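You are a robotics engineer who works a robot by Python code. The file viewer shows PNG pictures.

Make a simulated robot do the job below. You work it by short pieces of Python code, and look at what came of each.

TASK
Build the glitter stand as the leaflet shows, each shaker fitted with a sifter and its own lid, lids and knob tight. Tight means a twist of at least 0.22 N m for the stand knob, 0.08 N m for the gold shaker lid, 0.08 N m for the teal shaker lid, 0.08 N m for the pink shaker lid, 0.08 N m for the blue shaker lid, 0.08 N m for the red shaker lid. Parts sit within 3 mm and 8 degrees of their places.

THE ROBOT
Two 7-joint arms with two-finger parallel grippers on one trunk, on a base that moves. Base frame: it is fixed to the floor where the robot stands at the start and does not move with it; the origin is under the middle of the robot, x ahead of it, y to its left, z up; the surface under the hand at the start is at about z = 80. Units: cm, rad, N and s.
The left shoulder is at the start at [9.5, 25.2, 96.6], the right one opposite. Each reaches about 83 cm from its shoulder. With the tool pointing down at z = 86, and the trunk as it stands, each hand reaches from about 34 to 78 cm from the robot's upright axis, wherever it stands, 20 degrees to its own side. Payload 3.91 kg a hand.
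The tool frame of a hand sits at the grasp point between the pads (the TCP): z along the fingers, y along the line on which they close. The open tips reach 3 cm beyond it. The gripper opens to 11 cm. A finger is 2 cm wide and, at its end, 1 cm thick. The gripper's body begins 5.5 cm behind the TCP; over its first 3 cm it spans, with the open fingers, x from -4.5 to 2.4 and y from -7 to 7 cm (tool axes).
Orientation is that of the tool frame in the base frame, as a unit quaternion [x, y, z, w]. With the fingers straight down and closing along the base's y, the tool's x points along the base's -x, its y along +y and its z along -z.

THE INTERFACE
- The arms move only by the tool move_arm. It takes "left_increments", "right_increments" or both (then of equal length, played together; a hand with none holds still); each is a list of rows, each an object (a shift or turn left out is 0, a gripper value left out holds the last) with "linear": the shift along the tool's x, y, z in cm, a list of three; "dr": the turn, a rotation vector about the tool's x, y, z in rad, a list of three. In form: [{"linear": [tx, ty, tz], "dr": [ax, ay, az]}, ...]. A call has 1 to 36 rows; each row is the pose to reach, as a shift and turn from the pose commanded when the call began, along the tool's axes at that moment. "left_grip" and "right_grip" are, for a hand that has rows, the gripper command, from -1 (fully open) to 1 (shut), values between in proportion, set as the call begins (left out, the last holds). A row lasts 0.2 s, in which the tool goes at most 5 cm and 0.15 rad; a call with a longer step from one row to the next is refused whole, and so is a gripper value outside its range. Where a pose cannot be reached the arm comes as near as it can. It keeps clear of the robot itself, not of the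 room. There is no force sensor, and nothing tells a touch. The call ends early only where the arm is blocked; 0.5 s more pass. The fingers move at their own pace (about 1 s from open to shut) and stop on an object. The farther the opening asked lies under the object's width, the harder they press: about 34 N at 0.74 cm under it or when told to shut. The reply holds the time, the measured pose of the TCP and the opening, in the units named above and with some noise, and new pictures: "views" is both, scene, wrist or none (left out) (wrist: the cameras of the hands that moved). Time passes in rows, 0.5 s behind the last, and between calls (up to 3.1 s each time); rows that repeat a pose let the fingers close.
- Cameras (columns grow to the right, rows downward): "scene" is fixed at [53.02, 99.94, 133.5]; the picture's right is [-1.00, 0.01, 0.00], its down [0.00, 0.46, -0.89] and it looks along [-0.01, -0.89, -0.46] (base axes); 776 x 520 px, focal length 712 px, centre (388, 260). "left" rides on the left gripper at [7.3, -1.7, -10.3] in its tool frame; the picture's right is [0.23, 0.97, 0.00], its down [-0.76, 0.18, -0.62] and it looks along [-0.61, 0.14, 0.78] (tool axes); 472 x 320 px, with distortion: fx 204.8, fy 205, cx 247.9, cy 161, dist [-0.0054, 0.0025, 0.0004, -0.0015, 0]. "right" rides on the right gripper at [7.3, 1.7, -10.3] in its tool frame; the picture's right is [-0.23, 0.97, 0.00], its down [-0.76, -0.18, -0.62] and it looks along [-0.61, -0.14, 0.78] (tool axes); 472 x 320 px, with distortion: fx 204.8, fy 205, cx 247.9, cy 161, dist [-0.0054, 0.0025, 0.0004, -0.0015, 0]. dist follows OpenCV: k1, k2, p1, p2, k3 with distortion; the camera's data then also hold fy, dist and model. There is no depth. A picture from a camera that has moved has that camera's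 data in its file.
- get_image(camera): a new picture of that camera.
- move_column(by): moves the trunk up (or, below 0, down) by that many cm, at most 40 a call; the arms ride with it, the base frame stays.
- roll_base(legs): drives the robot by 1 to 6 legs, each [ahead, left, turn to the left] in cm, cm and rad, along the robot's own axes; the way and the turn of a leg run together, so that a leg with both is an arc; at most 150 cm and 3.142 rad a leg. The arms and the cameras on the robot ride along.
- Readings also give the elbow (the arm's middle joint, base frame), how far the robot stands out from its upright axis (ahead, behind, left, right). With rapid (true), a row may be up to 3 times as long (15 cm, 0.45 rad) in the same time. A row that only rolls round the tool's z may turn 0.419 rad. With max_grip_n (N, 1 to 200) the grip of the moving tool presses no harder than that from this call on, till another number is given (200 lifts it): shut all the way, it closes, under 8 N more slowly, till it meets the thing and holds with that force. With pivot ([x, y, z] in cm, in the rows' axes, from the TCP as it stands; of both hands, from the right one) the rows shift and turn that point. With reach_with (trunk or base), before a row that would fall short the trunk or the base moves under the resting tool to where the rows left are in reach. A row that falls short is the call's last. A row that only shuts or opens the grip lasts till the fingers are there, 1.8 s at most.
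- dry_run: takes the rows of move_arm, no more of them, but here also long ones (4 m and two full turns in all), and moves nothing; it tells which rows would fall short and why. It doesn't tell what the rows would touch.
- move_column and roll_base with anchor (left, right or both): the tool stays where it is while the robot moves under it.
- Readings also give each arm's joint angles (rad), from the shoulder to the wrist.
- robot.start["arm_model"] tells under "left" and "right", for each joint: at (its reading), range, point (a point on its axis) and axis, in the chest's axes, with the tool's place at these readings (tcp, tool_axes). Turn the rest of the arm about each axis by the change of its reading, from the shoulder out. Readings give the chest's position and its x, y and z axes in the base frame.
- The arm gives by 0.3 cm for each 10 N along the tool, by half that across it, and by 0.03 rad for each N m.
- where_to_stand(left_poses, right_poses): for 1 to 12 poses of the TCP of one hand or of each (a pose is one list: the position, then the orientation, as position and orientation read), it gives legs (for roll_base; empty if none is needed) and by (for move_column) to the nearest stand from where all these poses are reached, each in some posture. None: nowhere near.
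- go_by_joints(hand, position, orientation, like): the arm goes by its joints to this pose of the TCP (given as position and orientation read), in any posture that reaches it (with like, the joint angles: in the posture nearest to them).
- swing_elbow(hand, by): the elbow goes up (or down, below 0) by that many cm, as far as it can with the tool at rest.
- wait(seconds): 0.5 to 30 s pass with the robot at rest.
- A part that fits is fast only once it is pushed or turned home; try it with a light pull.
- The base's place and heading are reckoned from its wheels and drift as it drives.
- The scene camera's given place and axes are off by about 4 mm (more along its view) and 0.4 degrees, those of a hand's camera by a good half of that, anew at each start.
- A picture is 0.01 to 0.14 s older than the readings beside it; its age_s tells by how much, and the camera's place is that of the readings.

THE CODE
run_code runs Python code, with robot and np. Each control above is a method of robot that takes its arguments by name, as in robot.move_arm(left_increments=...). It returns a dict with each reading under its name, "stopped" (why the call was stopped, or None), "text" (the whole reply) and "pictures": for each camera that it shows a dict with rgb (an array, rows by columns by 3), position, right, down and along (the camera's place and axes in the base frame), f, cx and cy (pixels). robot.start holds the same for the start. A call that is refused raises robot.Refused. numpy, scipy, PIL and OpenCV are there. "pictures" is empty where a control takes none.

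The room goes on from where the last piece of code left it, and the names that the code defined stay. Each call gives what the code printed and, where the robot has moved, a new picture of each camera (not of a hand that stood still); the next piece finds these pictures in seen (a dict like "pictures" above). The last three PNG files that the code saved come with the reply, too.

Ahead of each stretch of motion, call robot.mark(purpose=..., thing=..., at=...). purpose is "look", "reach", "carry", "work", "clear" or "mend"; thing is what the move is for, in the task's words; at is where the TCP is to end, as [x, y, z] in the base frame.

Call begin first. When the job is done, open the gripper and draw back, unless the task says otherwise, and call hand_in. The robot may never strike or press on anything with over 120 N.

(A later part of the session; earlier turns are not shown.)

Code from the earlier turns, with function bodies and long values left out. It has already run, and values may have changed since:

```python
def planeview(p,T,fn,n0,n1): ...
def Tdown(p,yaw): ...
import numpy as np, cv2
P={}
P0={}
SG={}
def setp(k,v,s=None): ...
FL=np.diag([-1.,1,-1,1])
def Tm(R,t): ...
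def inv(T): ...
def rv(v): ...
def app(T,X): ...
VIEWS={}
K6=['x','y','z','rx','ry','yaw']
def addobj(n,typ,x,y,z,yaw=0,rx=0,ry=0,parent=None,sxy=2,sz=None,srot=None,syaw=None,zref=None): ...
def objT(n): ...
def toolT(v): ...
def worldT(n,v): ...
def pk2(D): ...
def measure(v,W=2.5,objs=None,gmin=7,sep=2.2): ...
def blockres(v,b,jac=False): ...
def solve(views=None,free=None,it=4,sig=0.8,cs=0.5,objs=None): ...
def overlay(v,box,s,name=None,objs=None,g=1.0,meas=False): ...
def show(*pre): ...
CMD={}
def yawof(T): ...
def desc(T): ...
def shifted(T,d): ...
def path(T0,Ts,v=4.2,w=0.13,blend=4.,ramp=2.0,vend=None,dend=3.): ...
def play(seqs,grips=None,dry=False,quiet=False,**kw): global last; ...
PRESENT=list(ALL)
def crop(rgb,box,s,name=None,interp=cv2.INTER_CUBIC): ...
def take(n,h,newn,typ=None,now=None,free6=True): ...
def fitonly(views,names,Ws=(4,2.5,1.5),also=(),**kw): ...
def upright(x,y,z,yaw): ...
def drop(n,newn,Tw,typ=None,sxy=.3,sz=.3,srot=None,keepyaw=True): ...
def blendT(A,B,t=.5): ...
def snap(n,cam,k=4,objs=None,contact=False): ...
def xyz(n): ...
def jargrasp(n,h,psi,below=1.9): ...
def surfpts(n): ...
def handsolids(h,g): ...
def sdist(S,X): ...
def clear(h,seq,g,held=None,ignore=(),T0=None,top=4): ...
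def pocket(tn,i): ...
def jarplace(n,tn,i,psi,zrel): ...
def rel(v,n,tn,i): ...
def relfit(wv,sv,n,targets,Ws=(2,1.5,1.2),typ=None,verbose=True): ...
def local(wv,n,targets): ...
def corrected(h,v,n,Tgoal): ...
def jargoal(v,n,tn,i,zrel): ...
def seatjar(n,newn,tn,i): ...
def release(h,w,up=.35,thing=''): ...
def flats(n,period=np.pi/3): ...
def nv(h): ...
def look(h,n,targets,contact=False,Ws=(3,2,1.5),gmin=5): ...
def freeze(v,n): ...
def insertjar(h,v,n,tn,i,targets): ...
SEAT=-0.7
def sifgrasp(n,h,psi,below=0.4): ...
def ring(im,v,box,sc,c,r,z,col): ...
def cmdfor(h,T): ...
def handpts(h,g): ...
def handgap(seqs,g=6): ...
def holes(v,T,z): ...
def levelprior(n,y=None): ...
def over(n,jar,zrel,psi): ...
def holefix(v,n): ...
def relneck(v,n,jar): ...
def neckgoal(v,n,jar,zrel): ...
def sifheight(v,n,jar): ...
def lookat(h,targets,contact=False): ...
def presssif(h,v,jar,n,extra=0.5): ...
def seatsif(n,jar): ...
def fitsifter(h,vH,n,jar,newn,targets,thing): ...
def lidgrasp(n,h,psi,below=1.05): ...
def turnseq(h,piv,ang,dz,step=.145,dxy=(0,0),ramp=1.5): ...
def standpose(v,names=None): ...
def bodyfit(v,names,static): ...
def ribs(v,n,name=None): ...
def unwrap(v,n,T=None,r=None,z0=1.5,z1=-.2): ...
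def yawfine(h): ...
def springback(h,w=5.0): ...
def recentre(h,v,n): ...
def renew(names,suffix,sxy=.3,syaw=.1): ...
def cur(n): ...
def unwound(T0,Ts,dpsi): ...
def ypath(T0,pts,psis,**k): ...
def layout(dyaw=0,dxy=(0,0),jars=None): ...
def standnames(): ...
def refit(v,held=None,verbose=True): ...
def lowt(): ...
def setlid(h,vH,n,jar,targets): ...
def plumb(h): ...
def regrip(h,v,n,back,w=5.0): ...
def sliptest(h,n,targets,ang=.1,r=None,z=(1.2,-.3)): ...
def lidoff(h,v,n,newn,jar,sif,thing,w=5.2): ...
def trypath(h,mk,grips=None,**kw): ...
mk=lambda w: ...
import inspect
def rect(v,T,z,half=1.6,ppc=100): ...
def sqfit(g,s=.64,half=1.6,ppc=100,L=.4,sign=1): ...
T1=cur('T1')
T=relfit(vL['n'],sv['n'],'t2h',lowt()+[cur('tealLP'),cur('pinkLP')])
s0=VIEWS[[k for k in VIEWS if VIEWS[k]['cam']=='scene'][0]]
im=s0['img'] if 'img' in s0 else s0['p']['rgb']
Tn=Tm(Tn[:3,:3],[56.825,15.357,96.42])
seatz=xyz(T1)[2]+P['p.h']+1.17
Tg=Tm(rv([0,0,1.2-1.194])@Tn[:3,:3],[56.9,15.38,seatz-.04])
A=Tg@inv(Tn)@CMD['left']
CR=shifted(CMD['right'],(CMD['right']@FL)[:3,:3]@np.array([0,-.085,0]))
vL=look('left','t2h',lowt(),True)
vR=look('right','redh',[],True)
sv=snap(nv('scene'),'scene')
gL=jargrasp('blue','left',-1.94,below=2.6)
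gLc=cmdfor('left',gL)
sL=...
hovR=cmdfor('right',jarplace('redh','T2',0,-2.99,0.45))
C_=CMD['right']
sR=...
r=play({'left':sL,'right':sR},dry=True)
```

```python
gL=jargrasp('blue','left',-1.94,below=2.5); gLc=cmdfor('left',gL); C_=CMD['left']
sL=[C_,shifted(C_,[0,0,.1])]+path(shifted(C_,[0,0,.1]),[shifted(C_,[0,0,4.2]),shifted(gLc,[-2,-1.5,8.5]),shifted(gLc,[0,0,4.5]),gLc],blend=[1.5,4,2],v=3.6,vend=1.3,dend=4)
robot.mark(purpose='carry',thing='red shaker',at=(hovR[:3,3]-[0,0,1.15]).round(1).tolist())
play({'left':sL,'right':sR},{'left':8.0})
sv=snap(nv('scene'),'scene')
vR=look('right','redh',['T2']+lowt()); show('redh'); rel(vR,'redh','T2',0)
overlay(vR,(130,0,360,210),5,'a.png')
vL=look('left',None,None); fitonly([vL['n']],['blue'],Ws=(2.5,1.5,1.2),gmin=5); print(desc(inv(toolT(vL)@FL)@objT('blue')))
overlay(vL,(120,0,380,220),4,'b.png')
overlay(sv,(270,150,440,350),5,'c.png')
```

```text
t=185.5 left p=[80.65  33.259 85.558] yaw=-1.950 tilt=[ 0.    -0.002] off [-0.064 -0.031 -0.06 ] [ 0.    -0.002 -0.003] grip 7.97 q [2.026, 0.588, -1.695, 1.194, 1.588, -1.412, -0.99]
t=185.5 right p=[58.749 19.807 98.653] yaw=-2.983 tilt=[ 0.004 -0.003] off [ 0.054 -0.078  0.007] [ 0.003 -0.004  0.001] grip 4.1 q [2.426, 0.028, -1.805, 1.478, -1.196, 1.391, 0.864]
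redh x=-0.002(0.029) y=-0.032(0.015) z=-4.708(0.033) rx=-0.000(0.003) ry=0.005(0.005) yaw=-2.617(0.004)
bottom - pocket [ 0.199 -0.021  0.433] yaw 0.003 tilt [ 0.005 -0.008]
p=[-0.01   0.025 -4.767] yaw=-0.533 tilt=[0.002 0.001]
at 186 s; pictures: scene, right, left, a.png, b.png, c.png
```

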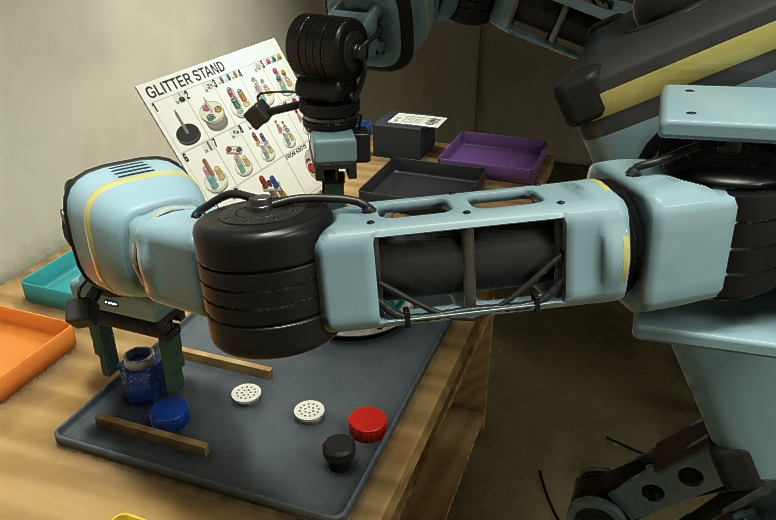

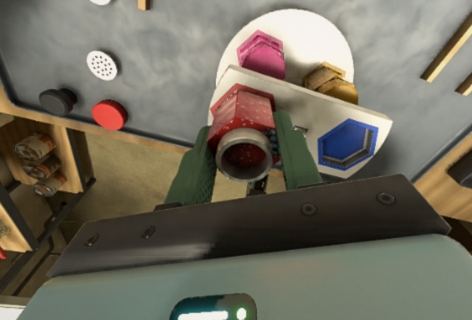

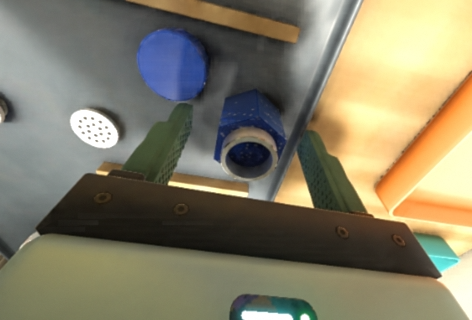

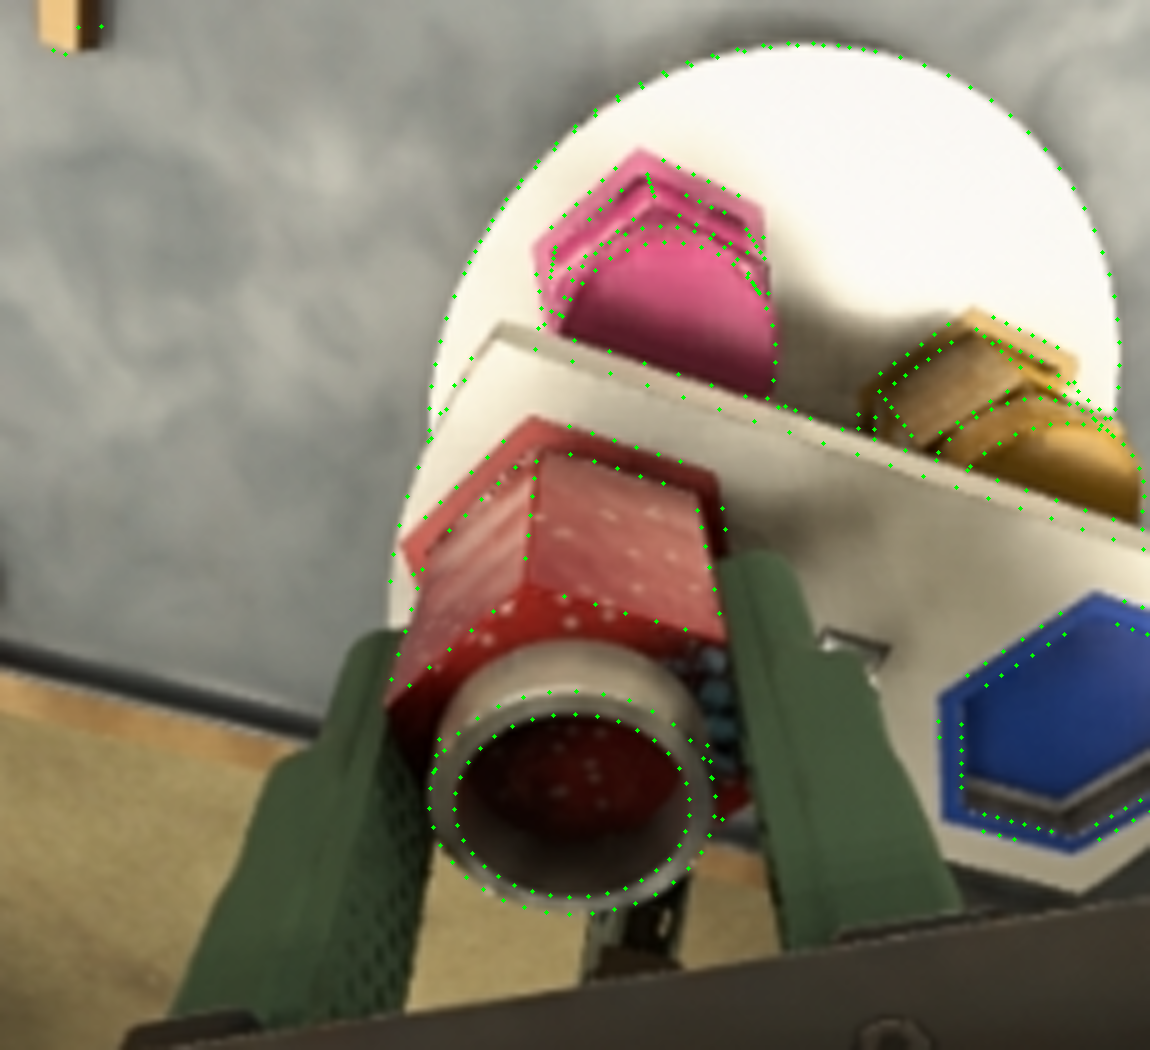

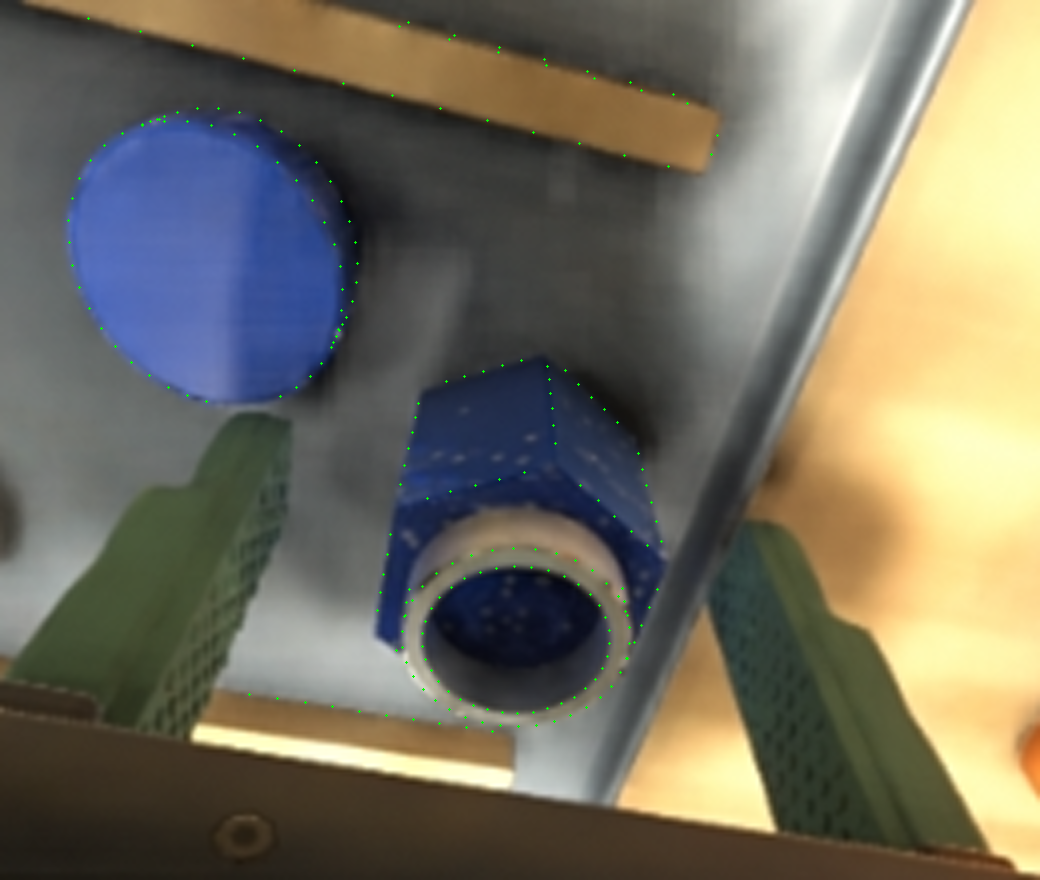

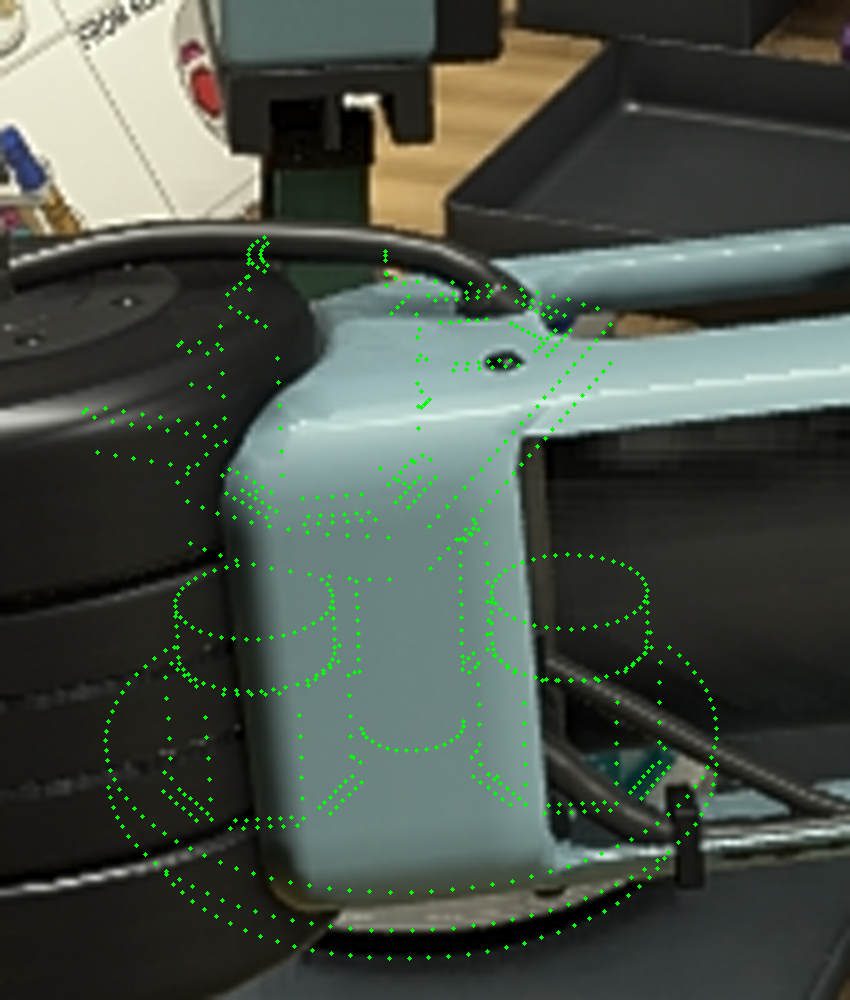

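```python
fitonly([vR['n']],['redh','T2'],Ws=(2,1.5,1.2),gmin=5); show('T2','v'+vR['n']); local(vR['n'],'redh',['T2']); show('redh'); rel(vR,'redh','T2',0)
print(SEAT)
overlay(vR,(190,50,400,190),6,'a.png',meas=True)
```

```text
T2 x=56.870(0.019) y=15.383(0.019) z=93.496(0.042) rx=-0.003(0.006) ry=-0.001(0.007) yaw=1.207(0.003)
vR162 t0=0.054(0.015) r0=-0.001(0.001) t1=0.041(0.016) r1=0.000(0.001) t2=0.007(0.014) r2=-0.001(0.001)
redh x=-0.000(0.029) y=-0.032(0.015) z=-4.709(0.033) rx=-0.000(0.003) ry=0.005(0.005) yaw=-2.617(0.004)
bottom - pocket [ 0.217 -0.03   0.451] yaw -0.001 tilt [ 0.005 -0.008]
-0.7
at 186 s; pictures: a.png
```

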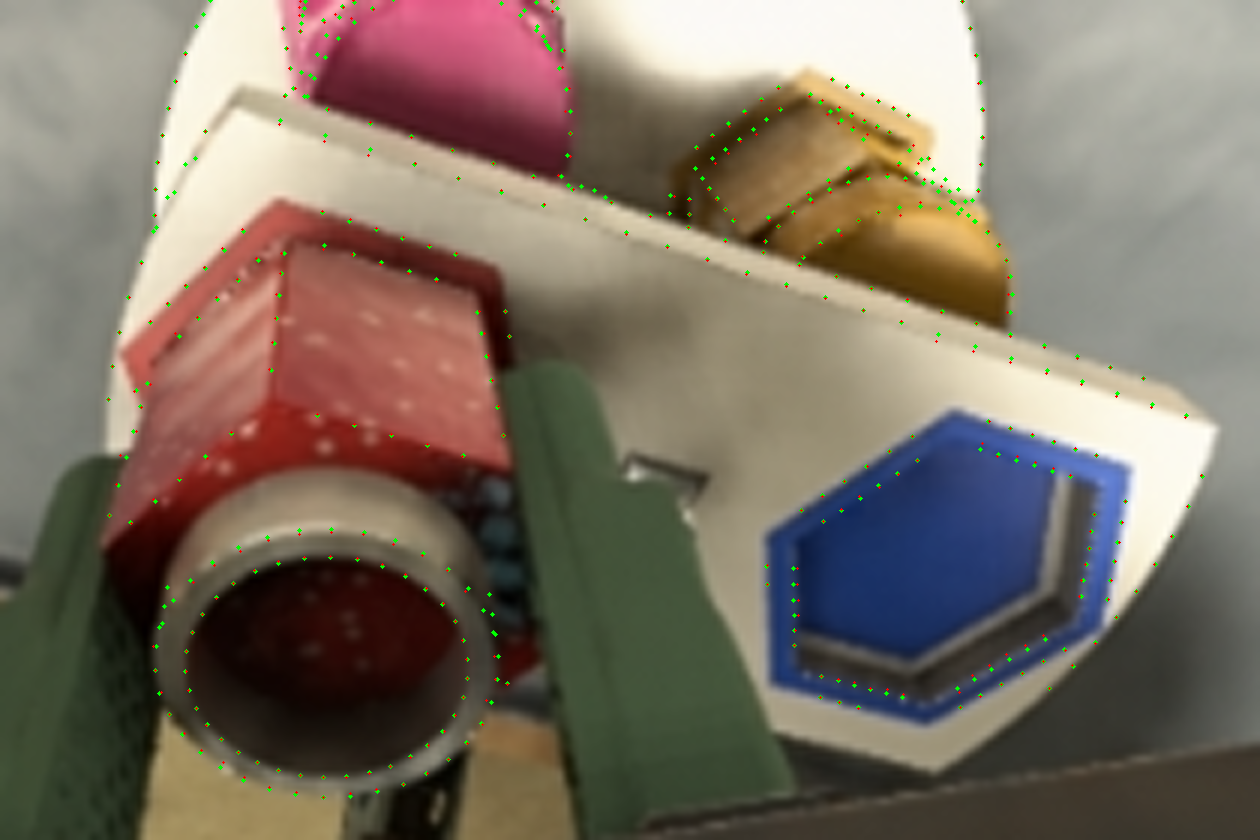

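```python
A=corrected('right',vR,'redh',jargoal(vR,'redh','T2',0,-0.35))
play({'right':[shifted(A,[0,0,z]) for z in(.68,.5,.25,0)],'left':[CMD['left']]*4},{'left':0})
take('blue','left','blueh',now=toolT(vL)); setp('blueh.y',0,.1); flats('blueh')
vR=look('right','redh',['T2'],True); d,da=rel(vR,'redh','T2',0); show('redh')
overlay(vR,(190,50,400,190),6,'a.png',meas=True)
vL=look('left','blueh',[],True); show('blueh')
overlay(vL,(170,60,330,200),5,'b.png')
```

```text
t=186.9 right p=[58.491 19.925 97.833] yaw=-2.984 tilt=[-0.005  0.006] off [-0.022 -0.013 -0.013] [-0.001 -0.003 -0.001] grip 4.1 q [2.417, 0.021, -1.813, 1.48, -1.199, 1.391, 0.869]
t=186.9 left p=[80.665 33.272 85.566] yaw=-1.949 tilt=[ 0.    -0.001] off [-0.05  -0.019 -0.051] [ 0.    -0.001 -0.003] grip 4.13 q [2.026, 0.586, -1.695, 1.192, 1.588, -1.414, -0.99]
bottom - pocket [ 0.007  0.011 -0.321] yaw -0.002 tilt [-0.004 -0.002]
redh x=-0.025(0.048) y=-0.025(0.017) z=-4.698(0.036) rx=0.000(0.003) ry=0.008(0.007) yaw=-2.617(0.004)
blueh x=0.081(0.034) y=0.025(0.016) z=-4.781(0.036) rx=0.000(0.003) ry=0.000(0.005) yaw=2.618(0.004)
at 187 s; pictures: scene, right, left, a.png, b.png
```

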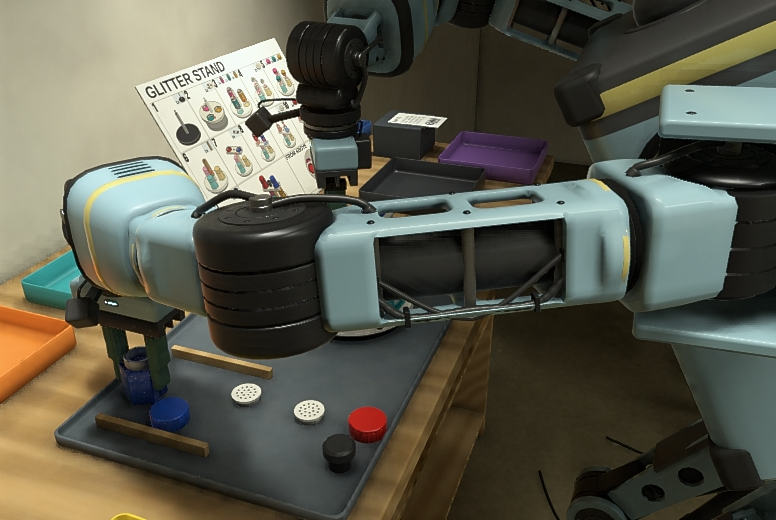

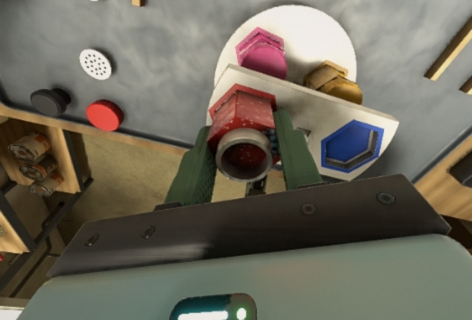

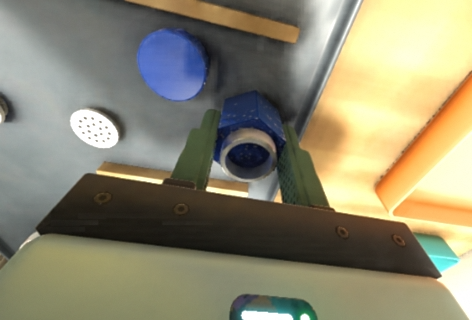

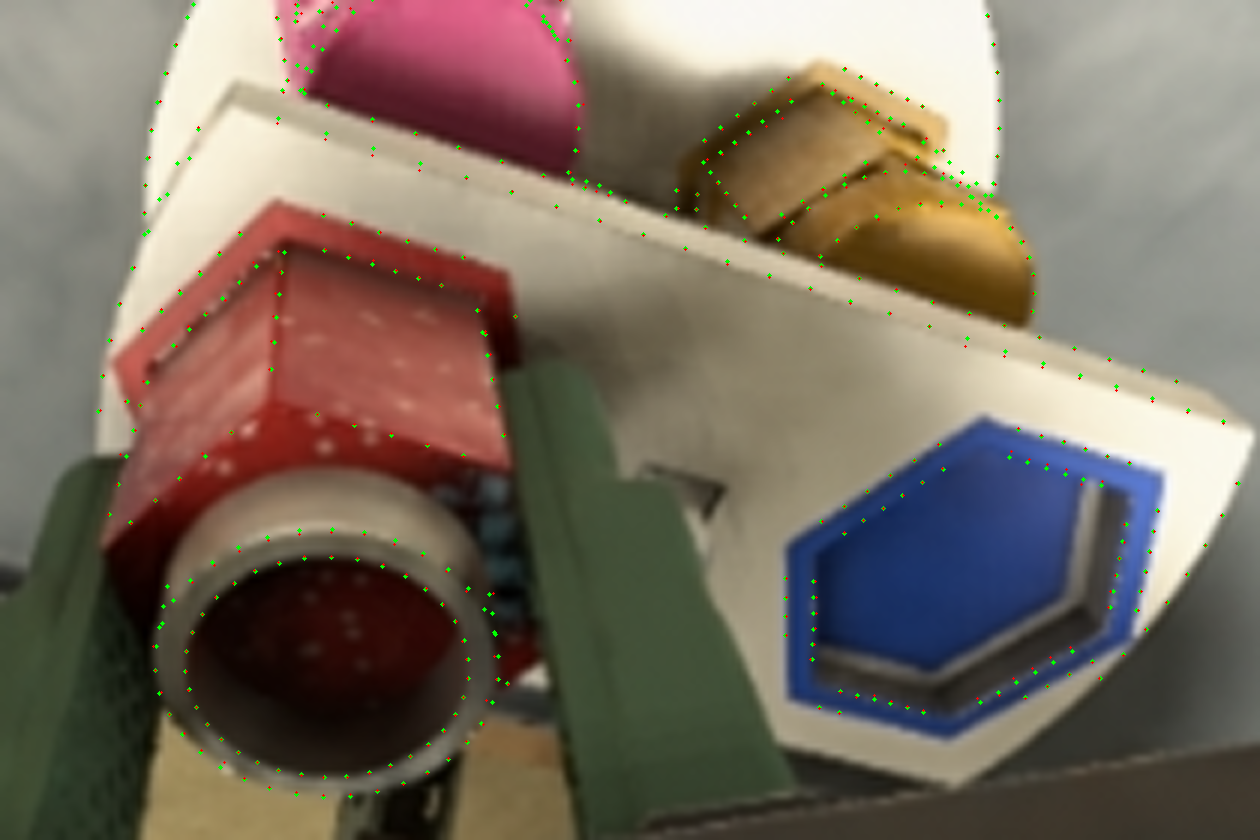

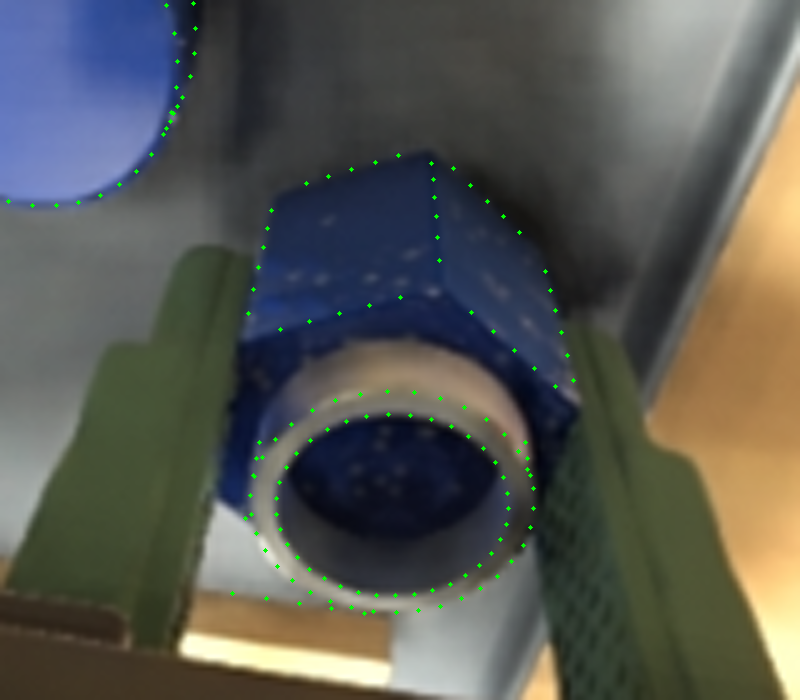

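```python
C_=CMD['right']; play({'right':[shifted(C_,[0,0,-z]) for z in(.25,.46)]})
vR=look('right','redh',['T2'],True); d,da=rel(vR,'redh','T2',0); show('redh')
def tierfit(v,extra=[],verbose=True):
    """the upper tier as a free body against the lower stand in view v"""
    o=dict((k,P[k]) for k in P if k.startswith('T2.')); T=objT('T2')
    addobj('T2t','t2',*T[:3,3],P['T2.yaw'],P['T2.rx'],P['T2.ry'],sxy=.08,sz=.2,srot=.05,syaw=.06)
    keep=list(v['objs']); v['objs']=[('T2t' if m=='T2' else m) for m in keep]; v['blocks']=[]
    fitonly([v['n']],['T2t']+extra,Ws=(4,3,2,1.5,1.2),gmin=5)
    if verbose: show('T2t',*extra)
    v['objs']=keep; v['blocks']=[]; return objT('T2t')
print(desc(tierfit(vR,['redh'])))
overlay(vR,(190,50,400,190),6,'a.png')
```

```text
t=187.7 right p=[58.438 19.881 97.397] yaw=-2.983 tilt=[-0.006  0.005] off [-0.075 -0.057  0.011] [-0.003 -0.003  0.001] grip 4.1 q [2.412, 0.021, -1.819, 1.487, -1.206, 1.382, 0.874]
bottom - pocket [-0.089  0.052 -0.817] yaw -0.002 tilt [-0.005 -0.002]
redh x=-0.026(0.050) y=-0.024(0.017) z=-4.696(0.037) rx=0.000(0.003) ry=0.008(0.007) yaw=-2.618(0.004)
T2t x=56.853(0.021) y=15.392(0.019) z=93.502(0.049) rx=-0.024(0.008) ry=0.006(0.010) yaw=1.225(0.003)
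redh x=-0.006(0.051) y=-0.023(0.018) z=-4.701(0.038) rx=0.000(0.003) ry=0.005(0.007) yaw=-2.618(0.004)
p=[56.853 15.392 93.502] yaw=-1.916 tilt=[ 0.024 -0.006]
at 188 s; pictures: scene, right, a.png
```

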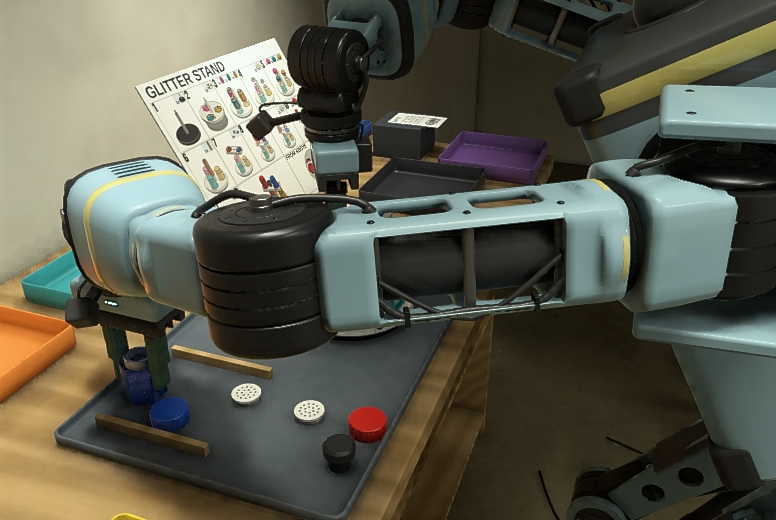

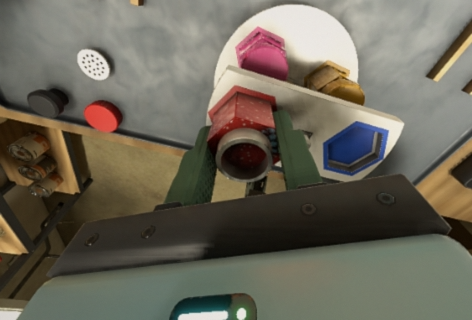

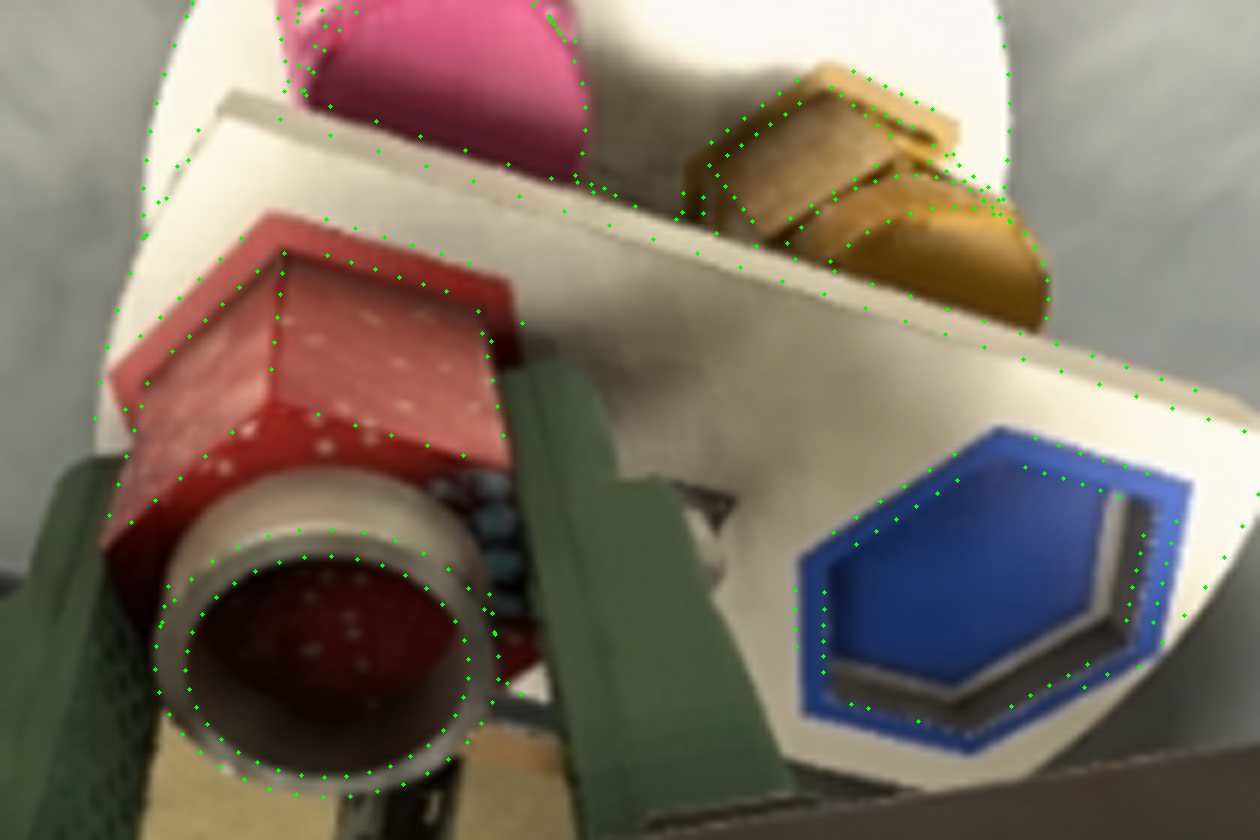

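```python
C_=CMD['right']; robot.mark(purpose='clear',thing='red shaker',at=[43,-4,101])
# left: lift the blue shaker meanwhile and bring it toward the stand
hovL=cmdfor('left',jarplace('blueh','T2',1,-1.94,1.3)); CL=CMD['left']
park=Tdown([43,-4,101],3.0)
sR=[C_,shifted(C_,[0,0,.1])]+path(shifted(C_,[0,0,.1]),[shifted(C_,[0,0,6.2]),park],blend=[1.2],v=3.6)
seatjar('redh','redP','T2',0)
print(len(sR),clear('right',sR[1:],5.9,top=4))
sL=path(CL,[shifted(CL,[0,0,5]),Tdown([67,14.5,100.2],-1.94),shifted(hovL,[1.5,-.3,1.2]),hovL],blend=[4,7,1.2],v=2.7,ramp=3,vend=.8,dend=2)
print(len(sL),clear('left',sL,4.13,held='blueh',top=5)); print('gap',handgap({'left':sL,'right':sR}))
r=play({'left':sL,'right':sR},dry=True); print(r['text'] if isinstance(r,dict) else r)
for a,b in zip(sL,sR+[sR[-1]]*20): print(a[:3,3].round(1),round(yawof(a),2),b[:3,3].round(1),round(yawof(b),2))
```

```text
14 [(0.77, 'redP', 'tip', 0), (0.93, 'base_b', 'tip', 0), (1.07, 'T2', 'tip', 0), (2.36, 'SPC', 'tip', 0)]
21 [(1.26, 'blueL', 'tip', 0), (1.29, 'T2', 'held', 20), (1.54, 'base_b', 'held', 19), (2.58, 'SPC', 'held', 20), (2.73, 'redP', 'tip', 13)]
gap 7.5
every row is in reach
[80.7 33.3 86.1] -1.95 [58.5 19.9 97.4] -2.98
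[80.7 33.3 87.4] -1.95 [58.5 19.9 97.5] -2.98
[80.5 33.  89.5] -1.95 [58.5 19.9 98.3] -2.98
[79.4 31.5 91.4] -1.95 [ 58.5  19.9 100.9] -2.98
[78.  29.6 92.5] -1.95 [ 57.8  18.9 103.5] -3.0
[76.6 27.6 93.5] -1.94 [ 56.   16.  103.2] -3.03
[75.1 25.6 94.5] -1.94 [ 54.1  13.2 102.9] -3.07
[73.7 23.7 95.5] -1.94 [ 52.3  10.3 102.5] -3.1
[72.3 21.7 96.5] -1.94 [ 50.4   7.4 102.2] -3.14
[70.8 19.7 97.5] -1.94 [ 48.6   4.6 101.9] 3.11
[69.3 17.8 98.5] -1.94 [ 46.7   1.7 101.6] 3.07
[67.5 16.  99.3] -1.94 [ 44.9  -1.1 101.3] 3.04
[ 65.5  14.4 100. ] -1.94 [ 43.5  -3.3 101.1] 3.01
[ 63.2  13.2 100.4] -1.94 [ 43.  -4. 101.] 3.0
[ 60.8  12.2 100.6] -1.94 [ 43.  -4. 101.] 3.0
[ 58.3  11.3 100.7] -1.94 [ 43.  -4. 101.] 3.0
[ 56.9  10.8 100.6] -1.93 [ 43.  -4. 101.] 3.0
[ 56.2  10.8 100.3] -1.93 [ 43.  -4. 101.] 3.0
[55.7 10.9 99.9] -1.93 [ 43.  -4. 101.] 3.0
[55.4 11.  99.7] -1.93 [ 43.  -4. 101.] 3.0
[55.3 11.  99.6] -1.93 [ 43.  -4. 101.] 3.0
at 188 s; pictures: scene
```

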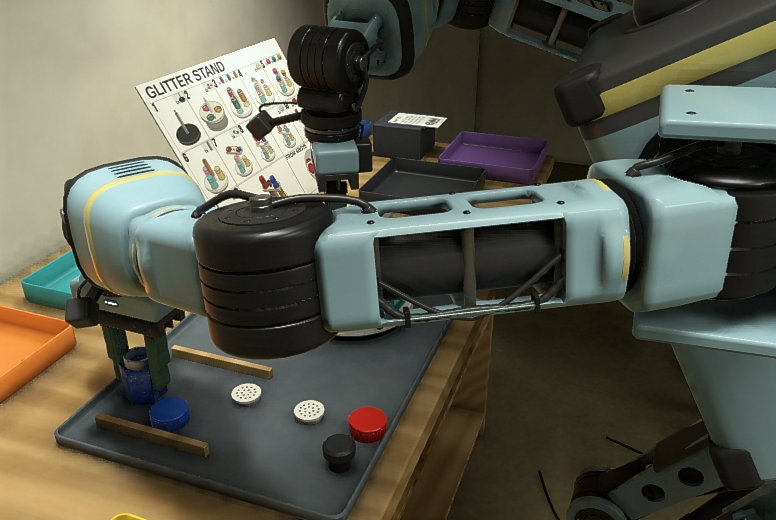

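```python
play({'right':[C_]},{'right':5.9})
vR=look('right',None,None)
T=tierfit(vR); print(desc(T))
def settier(T,jars={'redP':0,'blueP':1}):
    zt=T[:3,2]; tv=np.cross([0,0,1],zt); Rz=rv(tv).T@T[:3,:3]; y=np.arctan2(Rz[1,0],Rz[0,0])
    for k,a,s in zip(('x','y','z','rx','ry','yaw'),(*T[:3,3],tv[0],tv[1],y),(.04,.04,.06,.02,.02,.03)): setp('T2.'+k,a,s)
    for j,i in jars.items():
        if j in PRESENT:
            c=pk2(P)[i]; p=app(T,[c[0],c[1],SEAT])
            for k,a,s in zip(('x','y','z','rx','ry','yaw'),(*p,tv[0],tv[1],y+np.pi/6),(.06,.06,.06,.015,.015,.04)): setp(j+'.'+k,a,s)
settier(T); fitonly([vR['n']],['redP','T2'],Ws=(3,2,1.5),gmin=5); show('T2','redP')
overlay(vR,(170,30,410,200),5,'a.png')
```

```text
t=188.5 right p=[58.445 19.88  97.275] yaw=-2.983 tilt=[-0.008  0.007] off [-0.067 -0.058 -0.111] [-0.004 -0.002  0.001] grip 5.93 q [2.41, 0.021, -1.819, 1.487, -1.208, 1.381, 0.876]
T2t x=56.824(0.023) y=15.446(0.017) z=93.349(0.063) rx=-0.005(0.009) ry=0.012(0.012) yaw=1.208(0.003)
p=[56.824 15.446 93.349] yaw=-1.934 tilt=[ 0.005 -0.012]
T2 x=56.818(0.018) y=15.452(0.016) z=93.325(0.041) rx=-0.008(0.007) ry=0.014(0.010) yaw=1.209(0.003)
redP x=58.529(0.041) y=19.947(0.030) z=92.630(0.032) rx=-0.036(0.006) ry=0.009(0.007) yaw=1.695(0.012)
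at 189 s; pictures: scene, right, a.png
```

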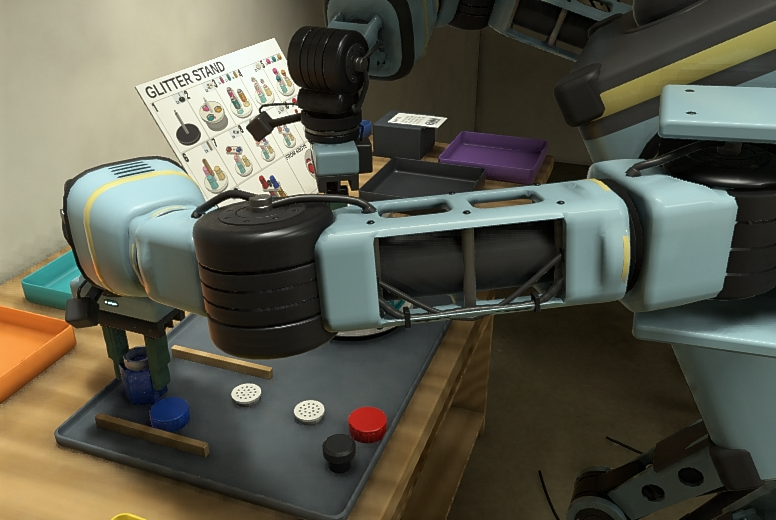

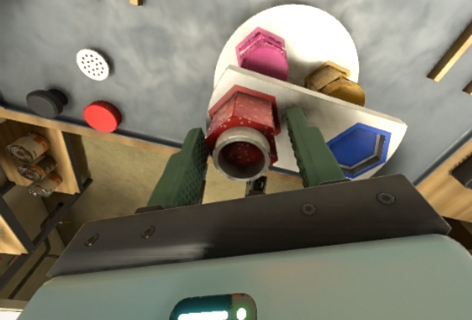

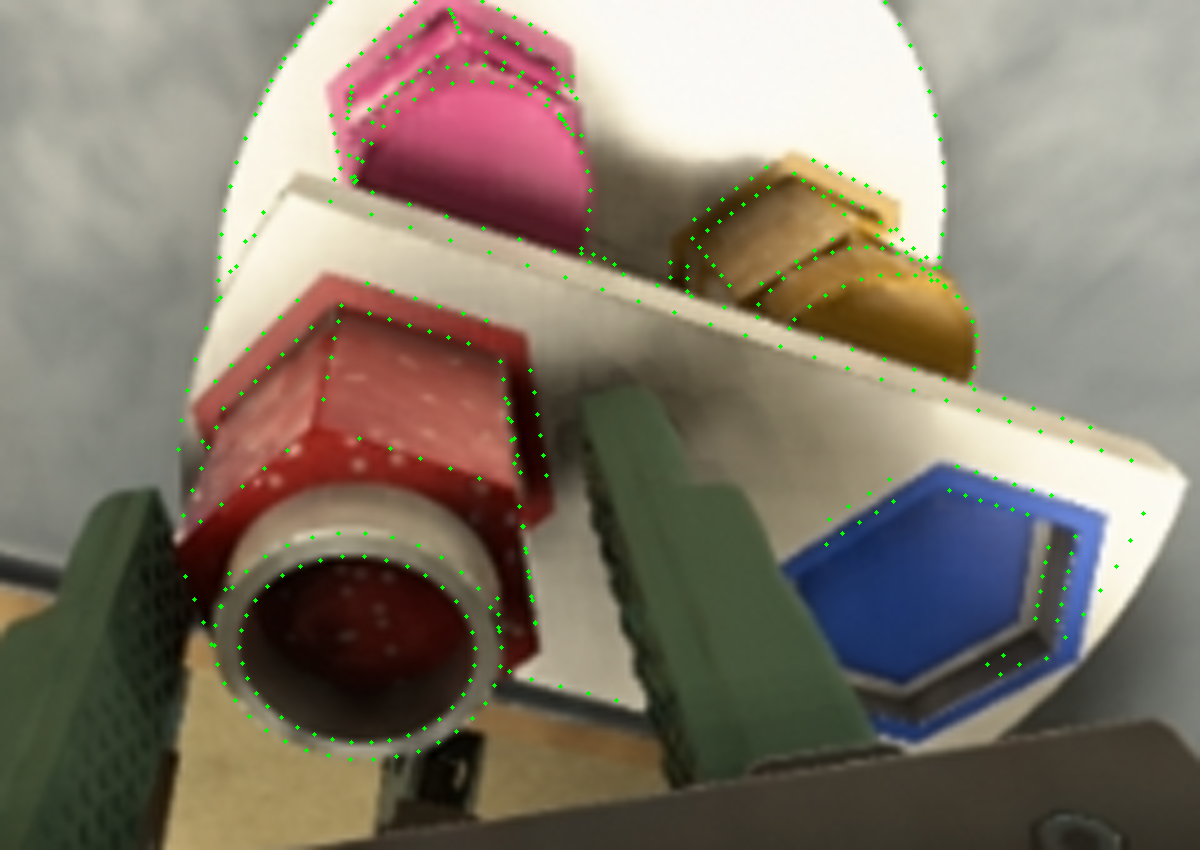

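```python
Z2=93.47
def tierpose(th,yaw=1.21,c=(56.88,15.385)):
    """upper tier dipped by th toward red (th<0: toward blue)"""
    u=np.array([np.cos(yaw),np.sin(yaw),0]); return Tm(rv(np.cross([0,0,1],u)*th)@rv([0,0,yaw]),[c[0]+.3*th*u[0],c[1]+.3*th*u[1],Z2+1.3*abs(th)])
def tierscan(v,ths=(-.09,-.06,-.03,0,.03,.06,.09),yaws=(1.21,),held=None,jars=None):
    k='v'+v['n']; best=None; pv={q:0. for q in P if q.startswith(k+'.')}; low=[m for m in standnames() if m!='SPC']
    ups=[m for m in('redP','blueP') if m in PRESENT]
    for y in yaws:
      for th in ths:
        P.update(pv); settier(tierpose(th,y)); v['blocks']=[]
        for W in(2.5,1.5,1.2):
            measure(v,W,objs=['T2']+low,gmin=5); solve([v['n']],free=lambda q:q.startswith(k+'.') or q.startswith('T2.') and q[3:] in K6,cs=W/3,it=3)
        b=[b for b in v['blocks'] if b['n']=='T2'][0]; r=blockres(v,b); sc=(b['w']*np.exp(-(r/.35)**2)).sum()
        if best is None or sc>best[0]: best=(sc,dict(P),dict(P0),th,y)
    P.update(best[1]); P0.update(best[2]); T=objT('T2'); settier(T)
    u=T[:3,0]; print('start',best[3:],'score %.0f'%best[0],'T2',T[:3,3].round(3),'yaw %.3f dip to red %.3f side %.3f'%(P['T2.yaw'],-T[2,0],-T[2,1]))
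    return T
T=tierscan(vR); fitonly([vR['n']],['redP'],Ws=(2,1.5),gmin=5); show('redP')
overlay(vR,(170,30,410,200),5,'a.png')
```

```text
start (0.09, 1.21) score 81 T2 [56.881 15.429 93.55 ] yaw 1.222 dip to red 0.062 side -0.003
redP x=58.511(0.041) y=19.883(0.030) z=92.618(0.031) rx=-0.051(0.006) ry=0.014(0.007) yaw=1.730(0.012)
at 189 s; pictures: a.png
```

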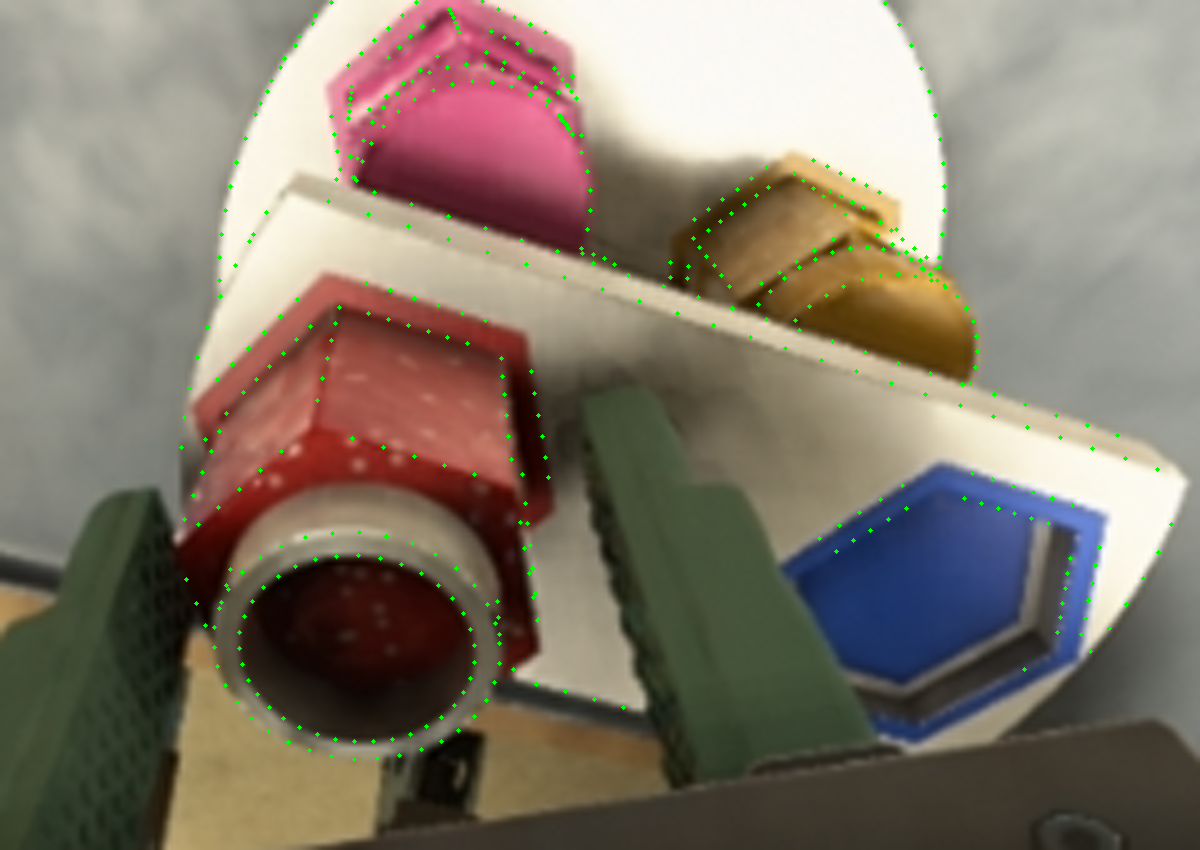

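```python
C_=CMD['right']; CL=CMD['left']
sR=path(C_,[shifted(C_,[0.05,0.12,6.2]),park],blend=[1.2],v=3.6)
print(len(sR),clear('right',sR,5.9,top=3))
hovL=cmdfor('left',jarplace('blueh','T2',1,-1.94,.55))
sL=path(CL,[shifted(CL,[0,0,5]),Tdown([67,14.5,100.2],-1.94),shifted(hovL,[1.2,-.3,1.5]),hovL],blend=[4,7,1.2],v=2.7,ramp=3,vend=.8,dend=2)
print(len(sL),clear('left',sL,4.13,held='blueh',top=5)); print('gap',handgap({'left':sL,'right':sR}))
robot.mark(purpose='carry',thing='blue shaker',at=(hovL[:3,3]-[0,0,1.6]).round(1).tolist())
play({'left':sL,'right':sR})
vL=look('left','blueh',[]); T=tierscan(vL,ths=(.03,.05,.07,.09),yaws=(1.22,)); fitonly([vL['n']],['blueh','redP'],Ws=(2,1.5),gmin=5); local(vL['n'],'blueh',['T2']); show('blueh','redP'); rel(vL,'blueh','T2',1)
overlay(vL,(130,0,370,200),5,'a.png')
sv=snap(nv('scene'),'scene'); overlay(sv,(270,150,440,350),5,'c.png')
```

```text
12 [(0.69, 'redP', 'tip', 0), (0.94, 'base_b', 'tip', 0), (1.37, 'T2', 'tip', 0)]
21 [(0.4, 'T2', 'held', 20), (1.26, 'blueL', 'tip', 0), (1.45, 'base_b', 'held', 19), (2.17, 'SPC', 'held', 20), (2.92, 'redP', 'tip', 13)]
gap 7.4
t=193.1 left p=[55.173 11.078 99.096] yaw=-1.924 tilt=[0.004 0.002] off [-0.173  0.075 -0.084] [ 0.004  0.002 -0.004] grip 4.13 q [2.293, 0.133, -1.611, 1.566, 1.785, -1.562, -0.141]
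t=193.1 right p=[ 43.042  -4.08  101.027] yaw=3.004 tilt=[-0.001  0.003] off [ 0.042 -0.08   0.027] [-0.001  0.003  0.004] grip 5.93 q [2.644, 0.888, -1.92, 2.171, -1.225, 1.466, 0.986]
start (0.07, 1.22) score 42 T2 [56.922 15.435 93.518] yaw 1.222 dip to red 0.065 side -0.008
blueh x=0.069(0.026) y=0.021(0.015) z=-4.799(0.033) rx=-0.000(0.003) ry=0.005(0.004) yaw=2.618(0.004)
redP x=58.537(0.059) y=19.897(0.041) z=92.509(0.060) rx=-0.060(0.010) ry=0.029(0.015) yaw=1.752(0.035)
bottom - pocket [-0.111  0.004  0.519] yaw -0.004 tilt [0.008 0.   ]
at 193 s; pictures: scene, right, left, a.png, c.png
```

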